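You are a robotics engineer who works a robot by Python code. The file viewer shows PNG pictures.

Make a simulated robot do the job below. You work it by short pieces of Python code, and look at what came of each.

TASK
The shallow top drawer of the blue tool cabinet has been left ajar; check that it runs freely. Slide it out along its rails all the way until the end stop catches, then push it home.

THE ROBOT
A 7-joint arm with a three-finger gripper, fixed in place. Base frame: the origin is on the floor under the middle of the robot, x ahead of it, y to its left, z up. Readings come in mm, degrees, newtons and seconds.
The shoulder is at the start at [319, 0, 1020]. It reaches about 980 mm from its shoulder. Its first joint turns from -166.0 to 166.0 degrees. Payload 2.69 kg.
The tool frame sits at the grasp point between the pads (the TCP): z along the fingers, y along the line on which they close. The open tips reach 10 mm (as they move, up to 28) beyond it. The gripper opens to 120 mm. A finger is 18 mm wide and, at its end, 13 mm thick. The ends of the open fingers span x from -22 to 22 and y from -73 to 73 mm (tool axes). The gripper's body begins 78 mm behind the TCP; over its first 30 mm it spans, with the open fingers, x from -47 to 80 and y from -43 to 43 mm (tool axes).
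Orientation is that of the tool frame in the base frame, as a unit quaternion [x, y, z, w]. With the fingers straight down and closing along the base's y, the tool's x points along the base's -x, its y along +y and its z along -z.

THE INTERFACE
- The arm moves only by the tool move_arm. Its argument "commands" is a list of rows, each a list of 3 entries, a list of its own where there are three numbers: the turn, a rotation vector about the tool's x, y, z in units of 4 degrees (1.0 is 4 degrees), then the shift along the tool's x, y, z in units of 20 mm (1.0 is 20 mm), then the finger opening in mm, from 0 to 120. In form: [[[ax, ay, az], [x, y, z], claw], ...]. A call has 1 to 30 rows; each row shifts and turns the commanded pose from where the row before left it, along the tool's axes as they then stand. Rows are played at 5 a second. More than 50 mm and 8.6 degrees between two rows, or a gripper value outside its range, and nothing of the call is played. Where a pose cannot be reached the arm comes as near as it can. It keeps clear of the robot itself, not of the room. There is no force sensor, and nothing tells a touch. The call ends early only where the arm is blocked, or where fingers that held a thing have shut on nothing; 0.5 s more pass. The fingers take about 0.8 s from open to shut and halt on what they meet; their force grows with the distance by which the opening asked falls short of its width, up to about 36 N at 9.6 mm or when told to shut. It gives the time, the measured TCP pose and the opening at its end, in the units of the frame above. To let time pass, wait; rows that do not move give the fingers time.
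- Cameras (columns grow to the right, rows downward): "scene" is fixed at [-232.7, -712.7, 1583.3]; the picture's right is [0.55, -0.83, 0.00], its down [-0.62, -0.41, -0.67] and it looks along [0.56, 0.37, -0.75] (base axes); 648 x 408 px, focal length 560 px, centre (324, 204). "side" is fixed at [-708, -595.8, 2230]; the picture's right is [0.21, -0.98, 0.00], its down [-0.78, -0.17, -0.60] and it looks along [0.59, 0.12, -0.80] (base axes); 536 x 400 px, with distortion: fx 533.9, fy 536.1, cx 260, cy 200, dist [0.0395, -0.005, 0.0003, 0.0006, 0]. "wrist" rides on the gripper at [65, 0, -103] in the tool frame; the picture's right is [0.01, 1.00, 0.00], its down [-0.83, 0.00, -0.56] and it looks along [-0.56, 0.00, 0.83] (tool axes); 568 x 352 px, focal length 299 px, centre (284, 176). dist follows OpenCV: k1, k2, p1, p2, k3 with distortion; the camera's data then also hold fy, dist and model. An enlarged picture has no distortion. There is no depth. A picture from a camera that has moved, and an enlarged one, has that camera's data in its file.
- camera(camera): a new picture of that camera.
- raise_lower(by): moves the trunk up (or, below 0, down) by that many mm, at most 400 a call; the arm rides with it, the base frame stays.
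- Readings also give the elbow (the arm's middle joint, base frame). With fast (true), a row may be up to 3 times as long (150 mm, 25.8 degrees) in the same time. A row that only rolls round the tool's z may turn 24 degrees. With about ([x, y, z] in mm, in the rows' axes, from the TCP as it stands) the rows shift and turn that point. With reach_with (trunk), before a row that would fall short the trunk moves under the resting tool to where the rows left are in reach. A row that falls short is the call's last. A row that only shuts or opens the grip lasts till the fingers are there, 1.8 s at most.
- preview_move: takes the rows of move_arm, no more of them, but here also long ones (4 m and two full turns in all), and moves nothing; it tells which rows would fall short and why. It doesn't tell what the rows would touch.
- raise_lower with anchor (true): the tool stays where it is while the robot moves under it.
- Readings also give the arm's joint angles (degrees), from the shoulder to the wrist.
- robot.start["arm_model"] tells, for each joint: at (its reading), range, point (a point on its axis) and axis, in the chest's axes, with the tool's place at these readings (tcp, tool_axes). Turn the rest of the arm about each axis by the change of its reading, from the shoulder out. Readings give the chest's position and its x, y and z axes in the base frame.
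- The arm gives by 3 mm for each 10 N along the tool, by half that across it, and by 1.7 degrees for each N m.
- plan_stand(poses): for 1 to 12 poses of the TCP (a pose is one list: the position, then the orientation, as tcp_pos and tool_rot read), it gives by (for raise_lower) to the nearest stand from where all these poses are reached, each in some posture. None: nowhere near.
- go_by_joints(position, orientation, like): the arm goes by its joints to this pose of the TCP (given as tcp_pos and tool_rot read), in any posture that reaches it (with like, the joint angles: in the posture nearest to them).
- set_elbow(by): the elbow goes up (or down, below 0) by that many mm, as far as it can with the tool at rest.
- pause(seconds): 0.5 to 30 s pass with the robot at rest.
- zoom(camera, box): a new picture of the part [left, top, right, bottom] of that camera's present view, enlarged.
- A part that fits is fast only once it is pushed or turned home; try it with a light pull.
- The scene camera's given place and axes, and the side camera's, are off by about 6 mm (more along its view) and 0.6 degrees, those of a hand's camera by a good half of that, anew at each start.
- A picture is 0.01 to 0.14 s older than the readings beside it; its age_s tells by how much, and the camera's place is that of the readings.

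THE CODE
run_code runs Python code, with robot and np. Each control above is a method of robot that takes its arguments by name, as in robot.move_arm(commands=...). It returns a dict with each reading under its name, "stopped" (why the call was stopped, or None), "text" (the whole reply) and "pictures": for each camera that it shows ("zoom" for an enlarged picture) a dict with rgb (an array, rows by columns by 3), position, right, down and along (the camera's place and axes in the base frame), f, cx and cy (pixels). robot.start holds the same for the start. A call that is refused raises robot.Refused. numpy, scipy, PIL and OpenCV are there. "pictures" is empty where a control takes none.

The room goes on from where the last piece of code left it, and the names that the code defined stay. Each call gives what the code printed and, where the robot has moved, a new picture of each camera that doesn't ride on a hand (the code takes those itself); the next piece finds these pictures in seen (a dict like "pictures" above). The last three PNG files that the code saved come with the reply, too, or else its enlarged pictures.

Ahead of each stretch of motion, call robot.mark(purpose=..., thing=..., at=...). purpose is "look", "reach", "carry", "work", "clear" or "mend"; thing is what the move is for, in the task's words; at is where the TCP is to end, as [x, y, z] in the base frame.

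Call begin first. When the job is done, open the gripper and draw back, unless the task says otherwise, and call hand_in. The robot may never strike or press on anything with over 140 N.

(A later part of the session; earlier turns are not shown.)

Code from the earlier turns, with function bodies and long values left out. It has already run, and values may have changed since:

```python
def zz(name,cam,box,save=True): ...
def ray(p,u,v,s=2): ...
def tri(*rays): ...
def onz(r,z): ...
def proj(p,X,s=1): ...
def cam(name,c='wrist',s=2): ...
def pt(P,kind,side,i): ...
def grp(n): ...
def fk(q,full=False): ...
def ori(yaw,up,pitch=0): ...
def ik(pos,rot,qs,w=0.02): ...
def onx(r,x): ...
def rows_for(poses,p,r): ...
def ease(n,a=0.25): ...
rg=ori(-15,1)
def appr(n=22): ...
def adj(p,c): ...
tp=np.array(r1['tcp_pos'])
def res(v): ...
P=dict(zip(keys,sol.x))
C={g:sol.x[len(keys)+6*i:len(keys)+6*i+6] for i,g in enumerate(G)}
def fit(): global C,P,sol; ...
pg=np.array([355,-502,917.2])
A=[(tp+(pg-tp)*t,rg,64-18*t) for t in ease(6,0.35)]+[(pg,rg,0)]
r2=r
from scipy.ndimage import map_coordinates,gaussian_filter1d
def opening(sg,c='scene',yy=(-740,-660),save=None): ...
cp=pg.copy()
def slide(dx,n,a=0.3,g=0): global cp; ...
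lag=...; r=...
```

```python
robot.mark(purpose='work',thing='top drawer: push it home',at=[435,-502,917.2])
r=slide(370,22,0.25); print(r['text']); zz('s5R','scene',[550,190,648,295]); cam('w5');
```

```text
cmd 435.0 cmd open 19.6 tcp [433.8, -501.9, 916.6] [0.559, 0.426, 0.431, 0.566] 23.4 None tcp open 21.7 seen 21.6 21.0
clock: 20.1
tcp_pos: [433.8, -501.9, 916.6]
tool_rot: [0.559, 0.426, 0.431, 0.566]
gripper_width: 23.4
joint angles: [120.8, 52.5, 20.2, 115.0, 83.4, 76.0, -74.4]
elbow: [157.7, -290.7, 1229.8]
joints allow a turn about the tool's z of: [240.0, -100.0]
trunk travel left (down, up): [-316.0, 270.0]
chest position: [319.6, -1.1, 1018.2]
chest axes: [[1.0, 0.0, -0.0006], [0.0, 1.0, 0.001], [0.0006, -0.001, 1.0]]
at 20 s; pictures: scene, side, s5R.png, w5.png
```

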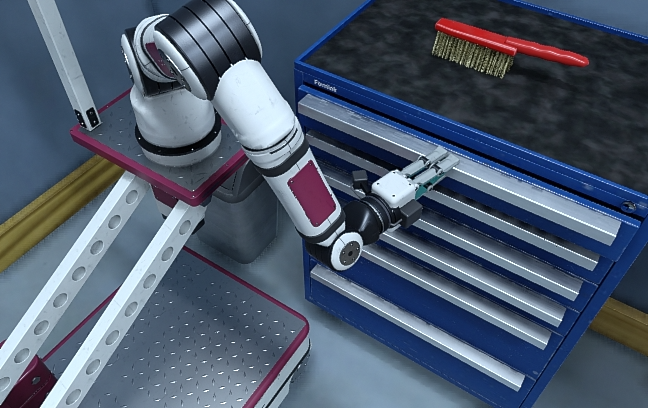

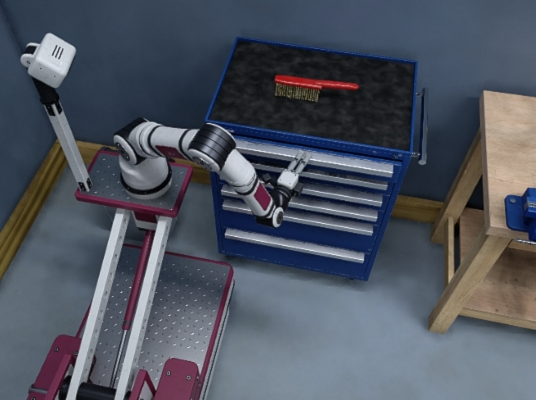

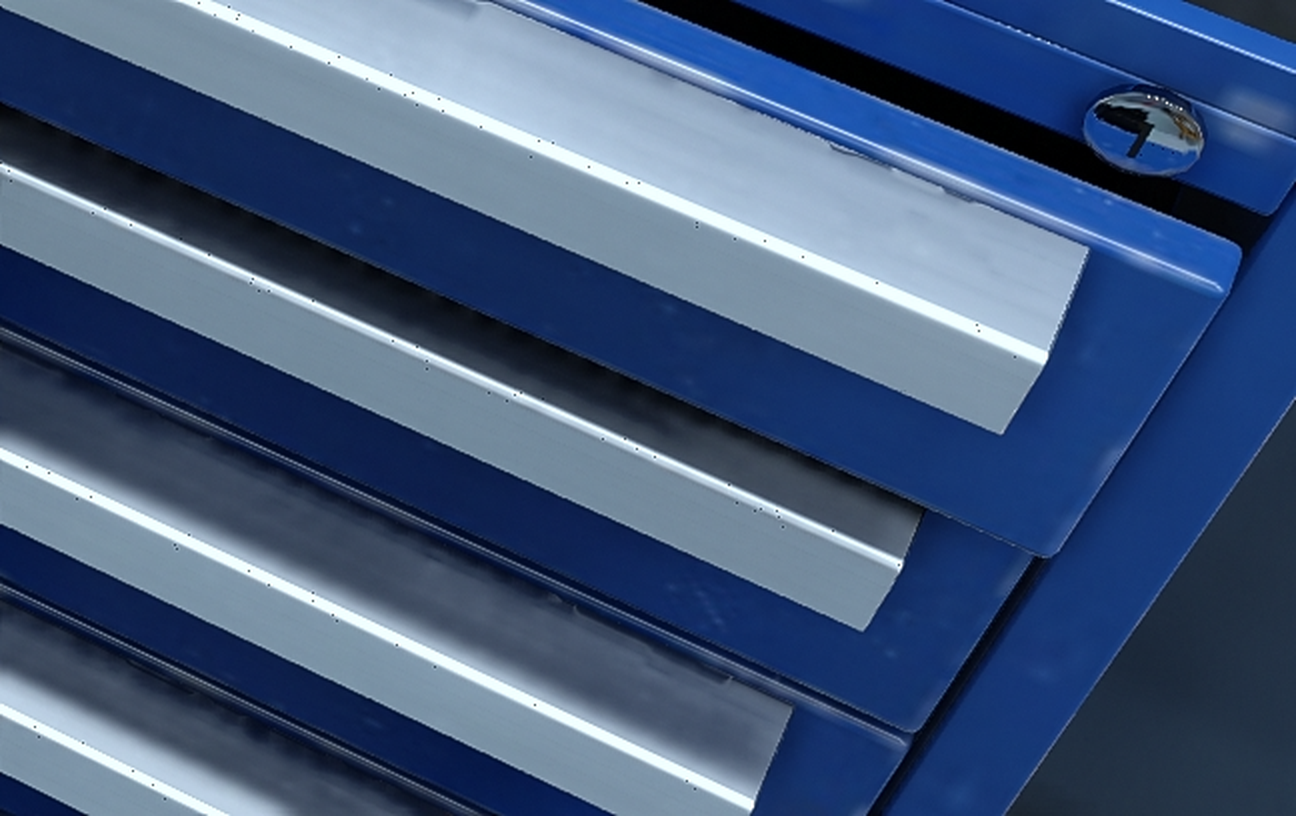

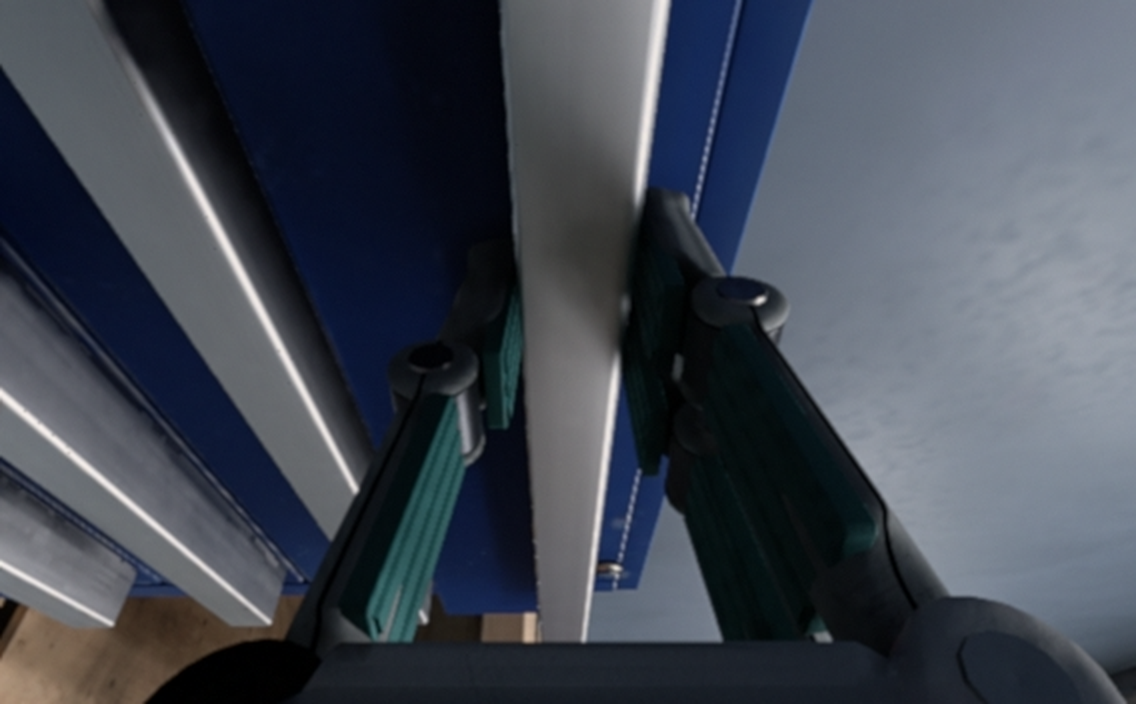

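```python
robot.mark(purpose='work',thing='top drawer: push it home',at=[457,-502,917.2])
r=slide(27,5); print(r['text']); zz('s6R','scene',[550,190,648,295]); zz('s6L','scene',[280,55,380,155]); zz('s6m','scene',[395,115,495,205]);
```

```text
cmd 462.0 cmd open -7.4 tcp [456.4, -502.3, 915.7] [0.559, 0.426, 0.432, 0.565] 23.4 None tcp open -0.9 seen -0.0 -0.6
clock: 21.3
tcp_pos: [456.4, -502.3, 915.7]
tool_rot: [0.559, 0.426, 0.432, 0.565]
gripper_width: 23.4
joint angles: [118.9, 52.5, 21.2, 115.8, 85.8, 74.5, -75.6]
elbow: [169.0, -295.1, 1229.6]
joints allow a turn about the tool's z of: [240.0, -100.0]
trunk travel left (down, up): [-316.0, 270.0]
chest position: [319.1, -1.0, 1018.3]
chest axes: [[1.0, -0.0002, -0.0002], [0.0002, 1.0, 0.0008], [0.0002, -0.0008, 1.0]]
at 21 s; pictures: scene, side, s6R.png, s6L.png, s6m.png
```

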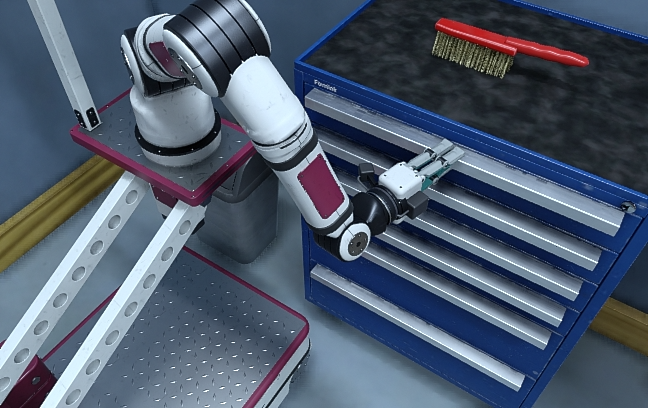

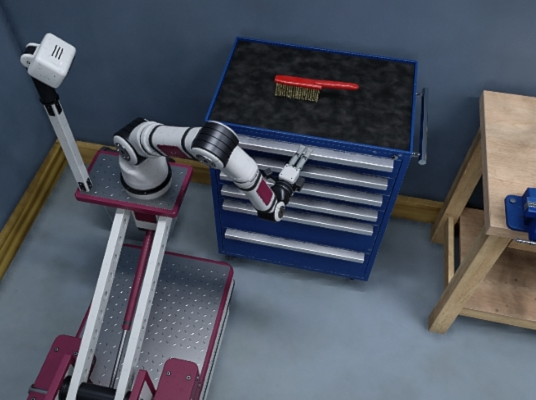

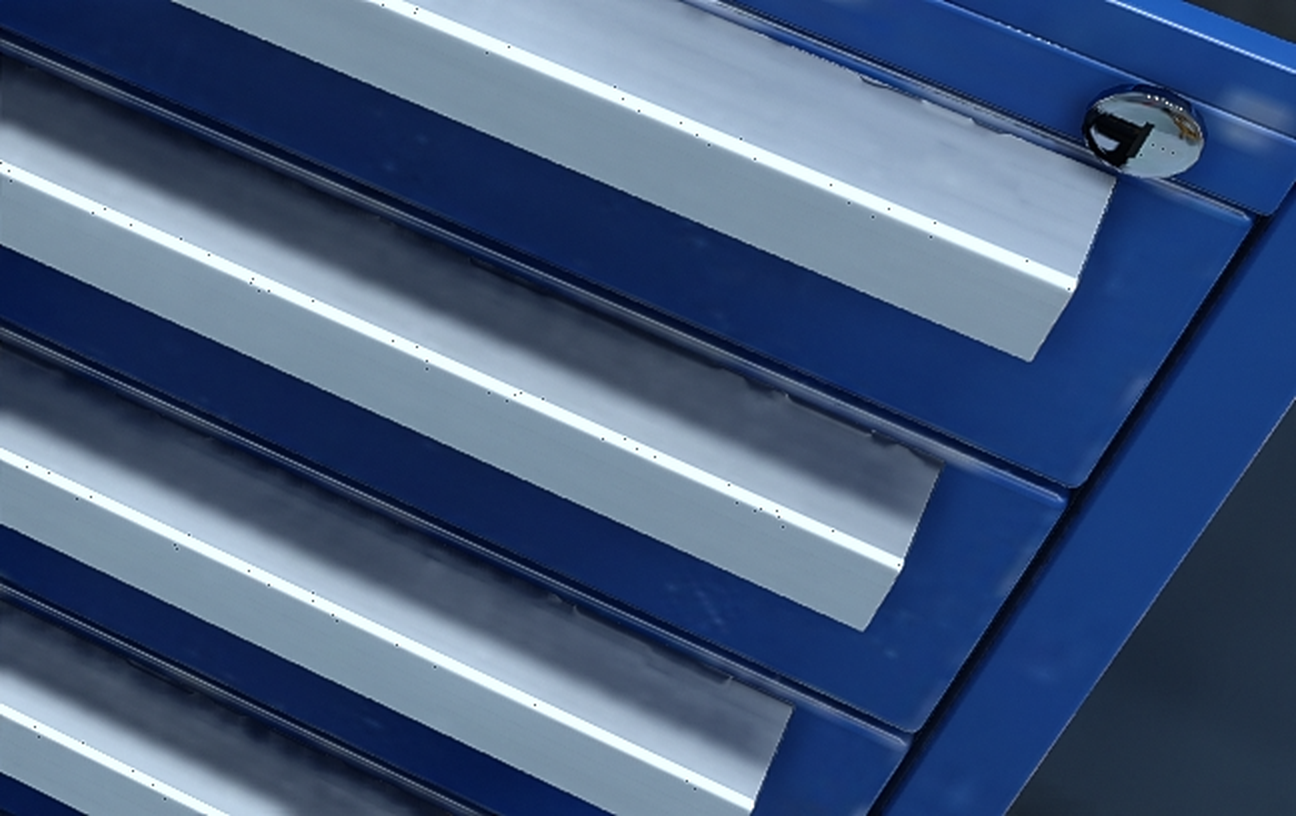

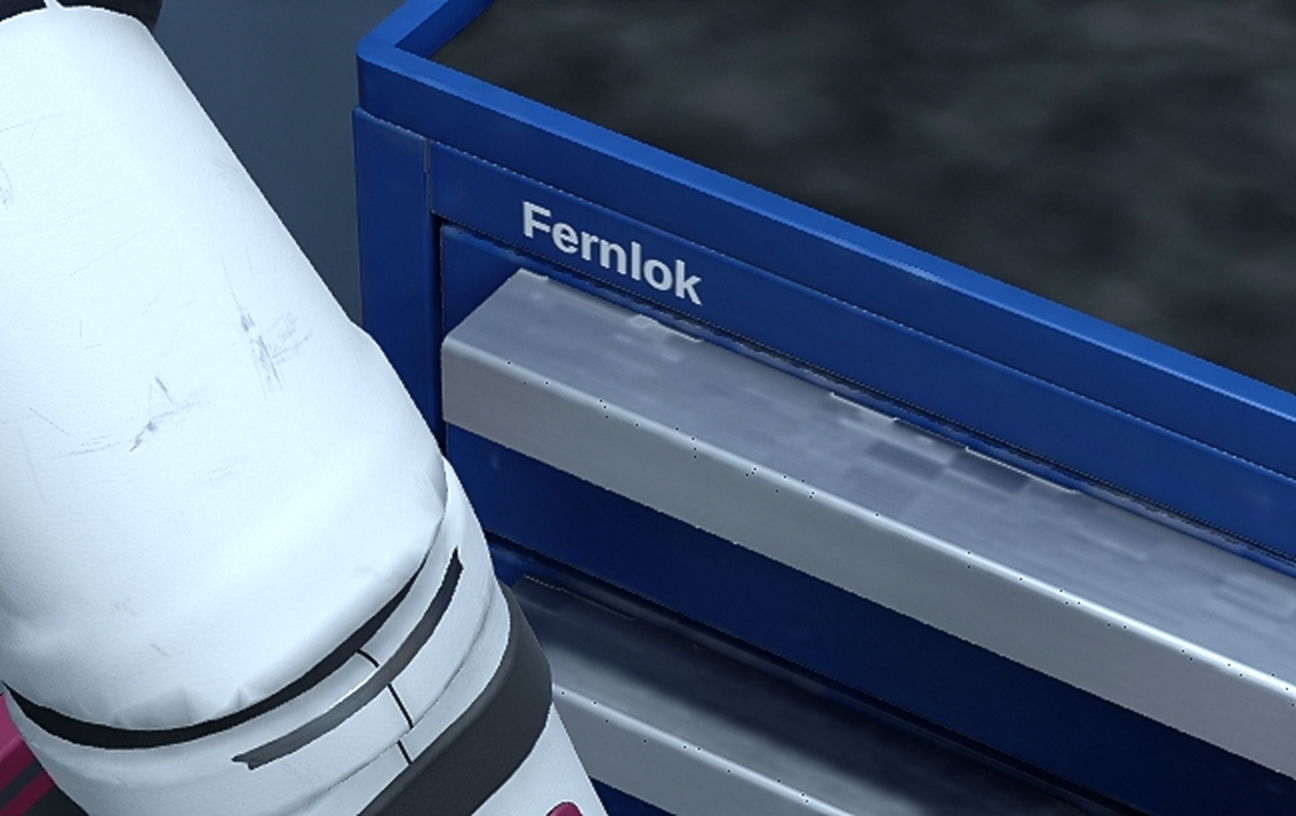

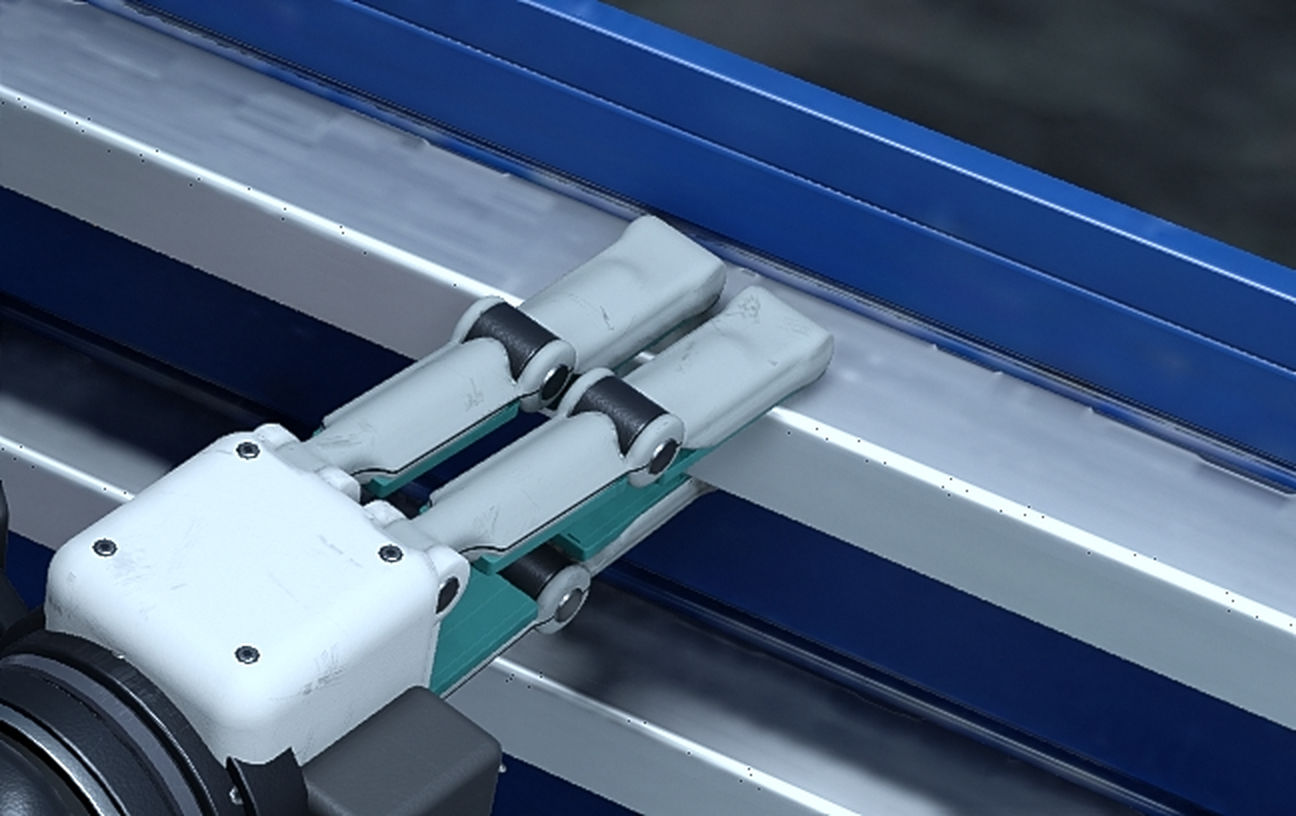

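```python
e=np.array([320,-480,917.2]); p1=cp+[-5,0,0]
robot.mark(purpose='clear',thing='handle of the top drawer',at=e.tolist())
A=[(p1,rg,0),(p1,rg,64)]+[(p1+(e-p1)*t,rg,64) for t in ease(8,0.35)]
r=robot.move_arm(commands=rows_for(A,cp,rg)); cp=e; print(r['text'])
print(opening(0),opening(0,'side'))
zz('s7R','scene',[550,190,648,295]); zz('d7','side',[190,25,435,290]);
```

```text
clock: 24.1
tcp_pos: [318.7, -478.9, 916.8]
tool_rot: [0.56, 0.429, 0.431, 0.562]
gripper_width: 64.5
joint angles: [129.6, 52.2, 13.9, 110.7, 71.4, 85.1, -69.7]
elbow: [113.4, -262.0, 1230.2]
joints allow a turn about the tool's z of: [240.0, -130.0]
trunk travel left (down, up): [-316.0, 270.0]
chest position: [319.7, -0.9, 1017.7]
chest axes: [[1.0, 0.0, -0.0005], [0.0, 1.0, 0.0008], [0.0005, -0.0008, 1.0]]
-0.0 -0.6
at 24 s; pictures: scene, side, s7R.png, d7.png
```

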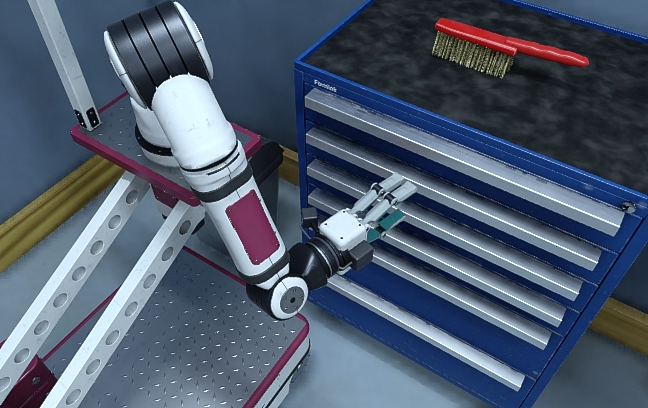

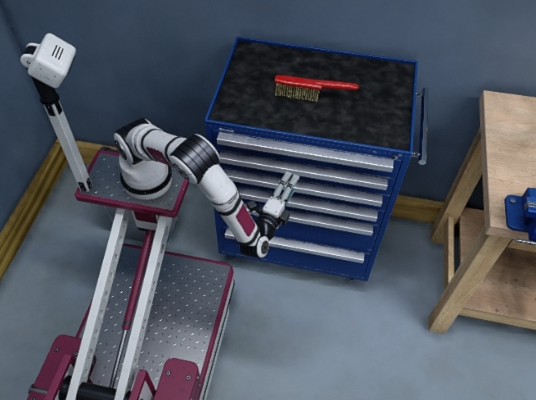

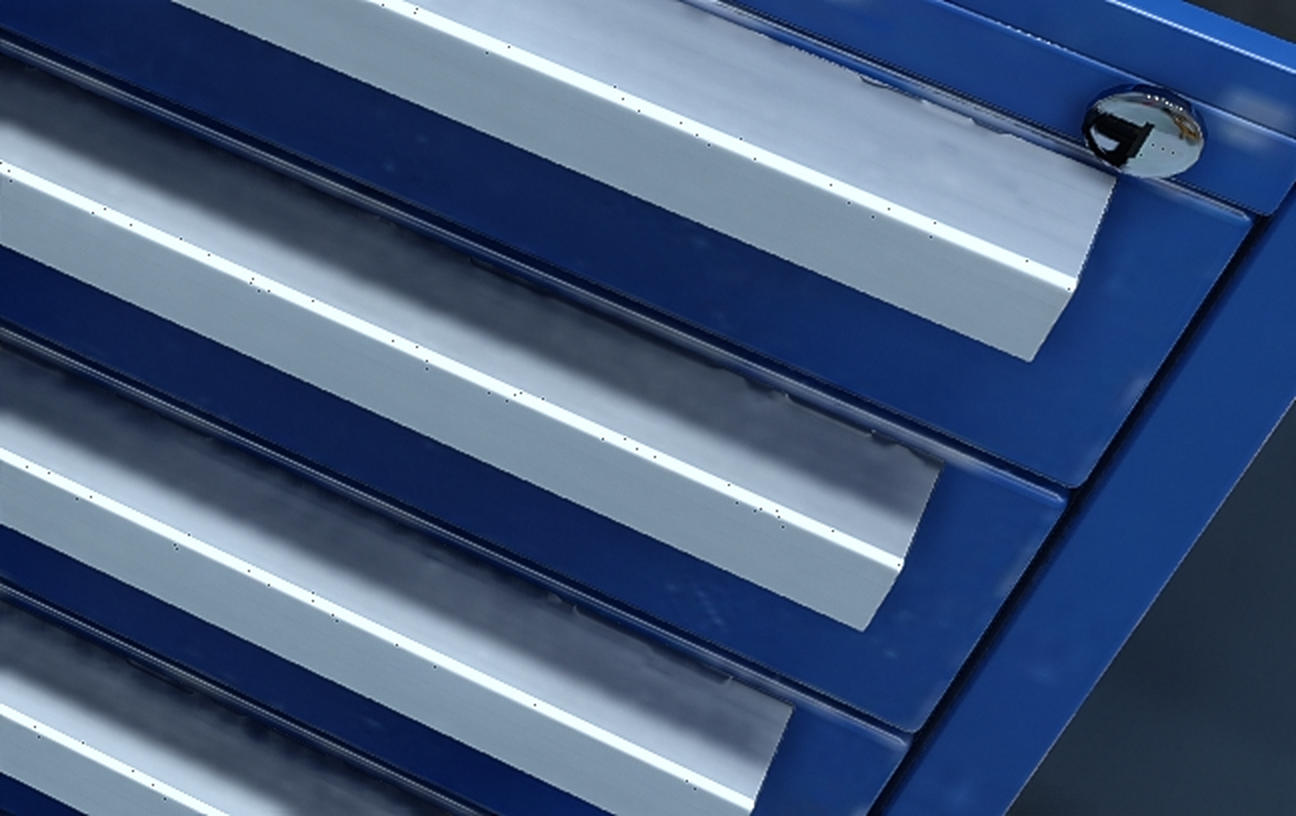

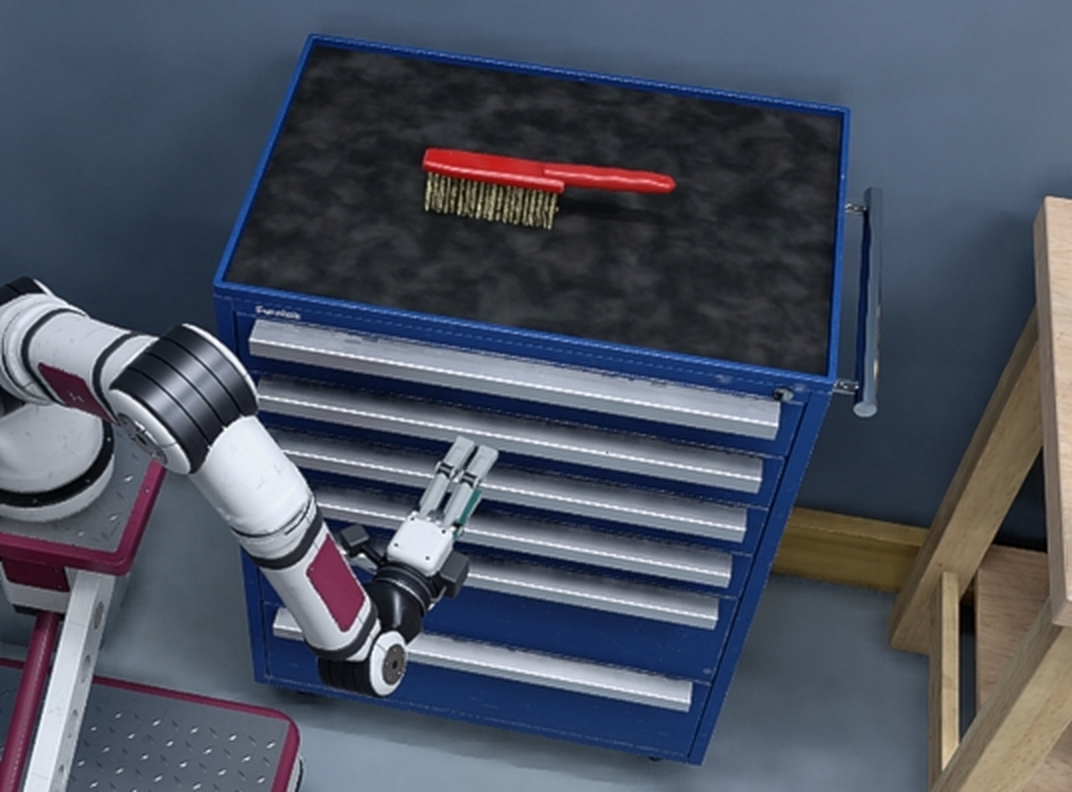

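Request:
hand_in()

```text
Handed in.
```

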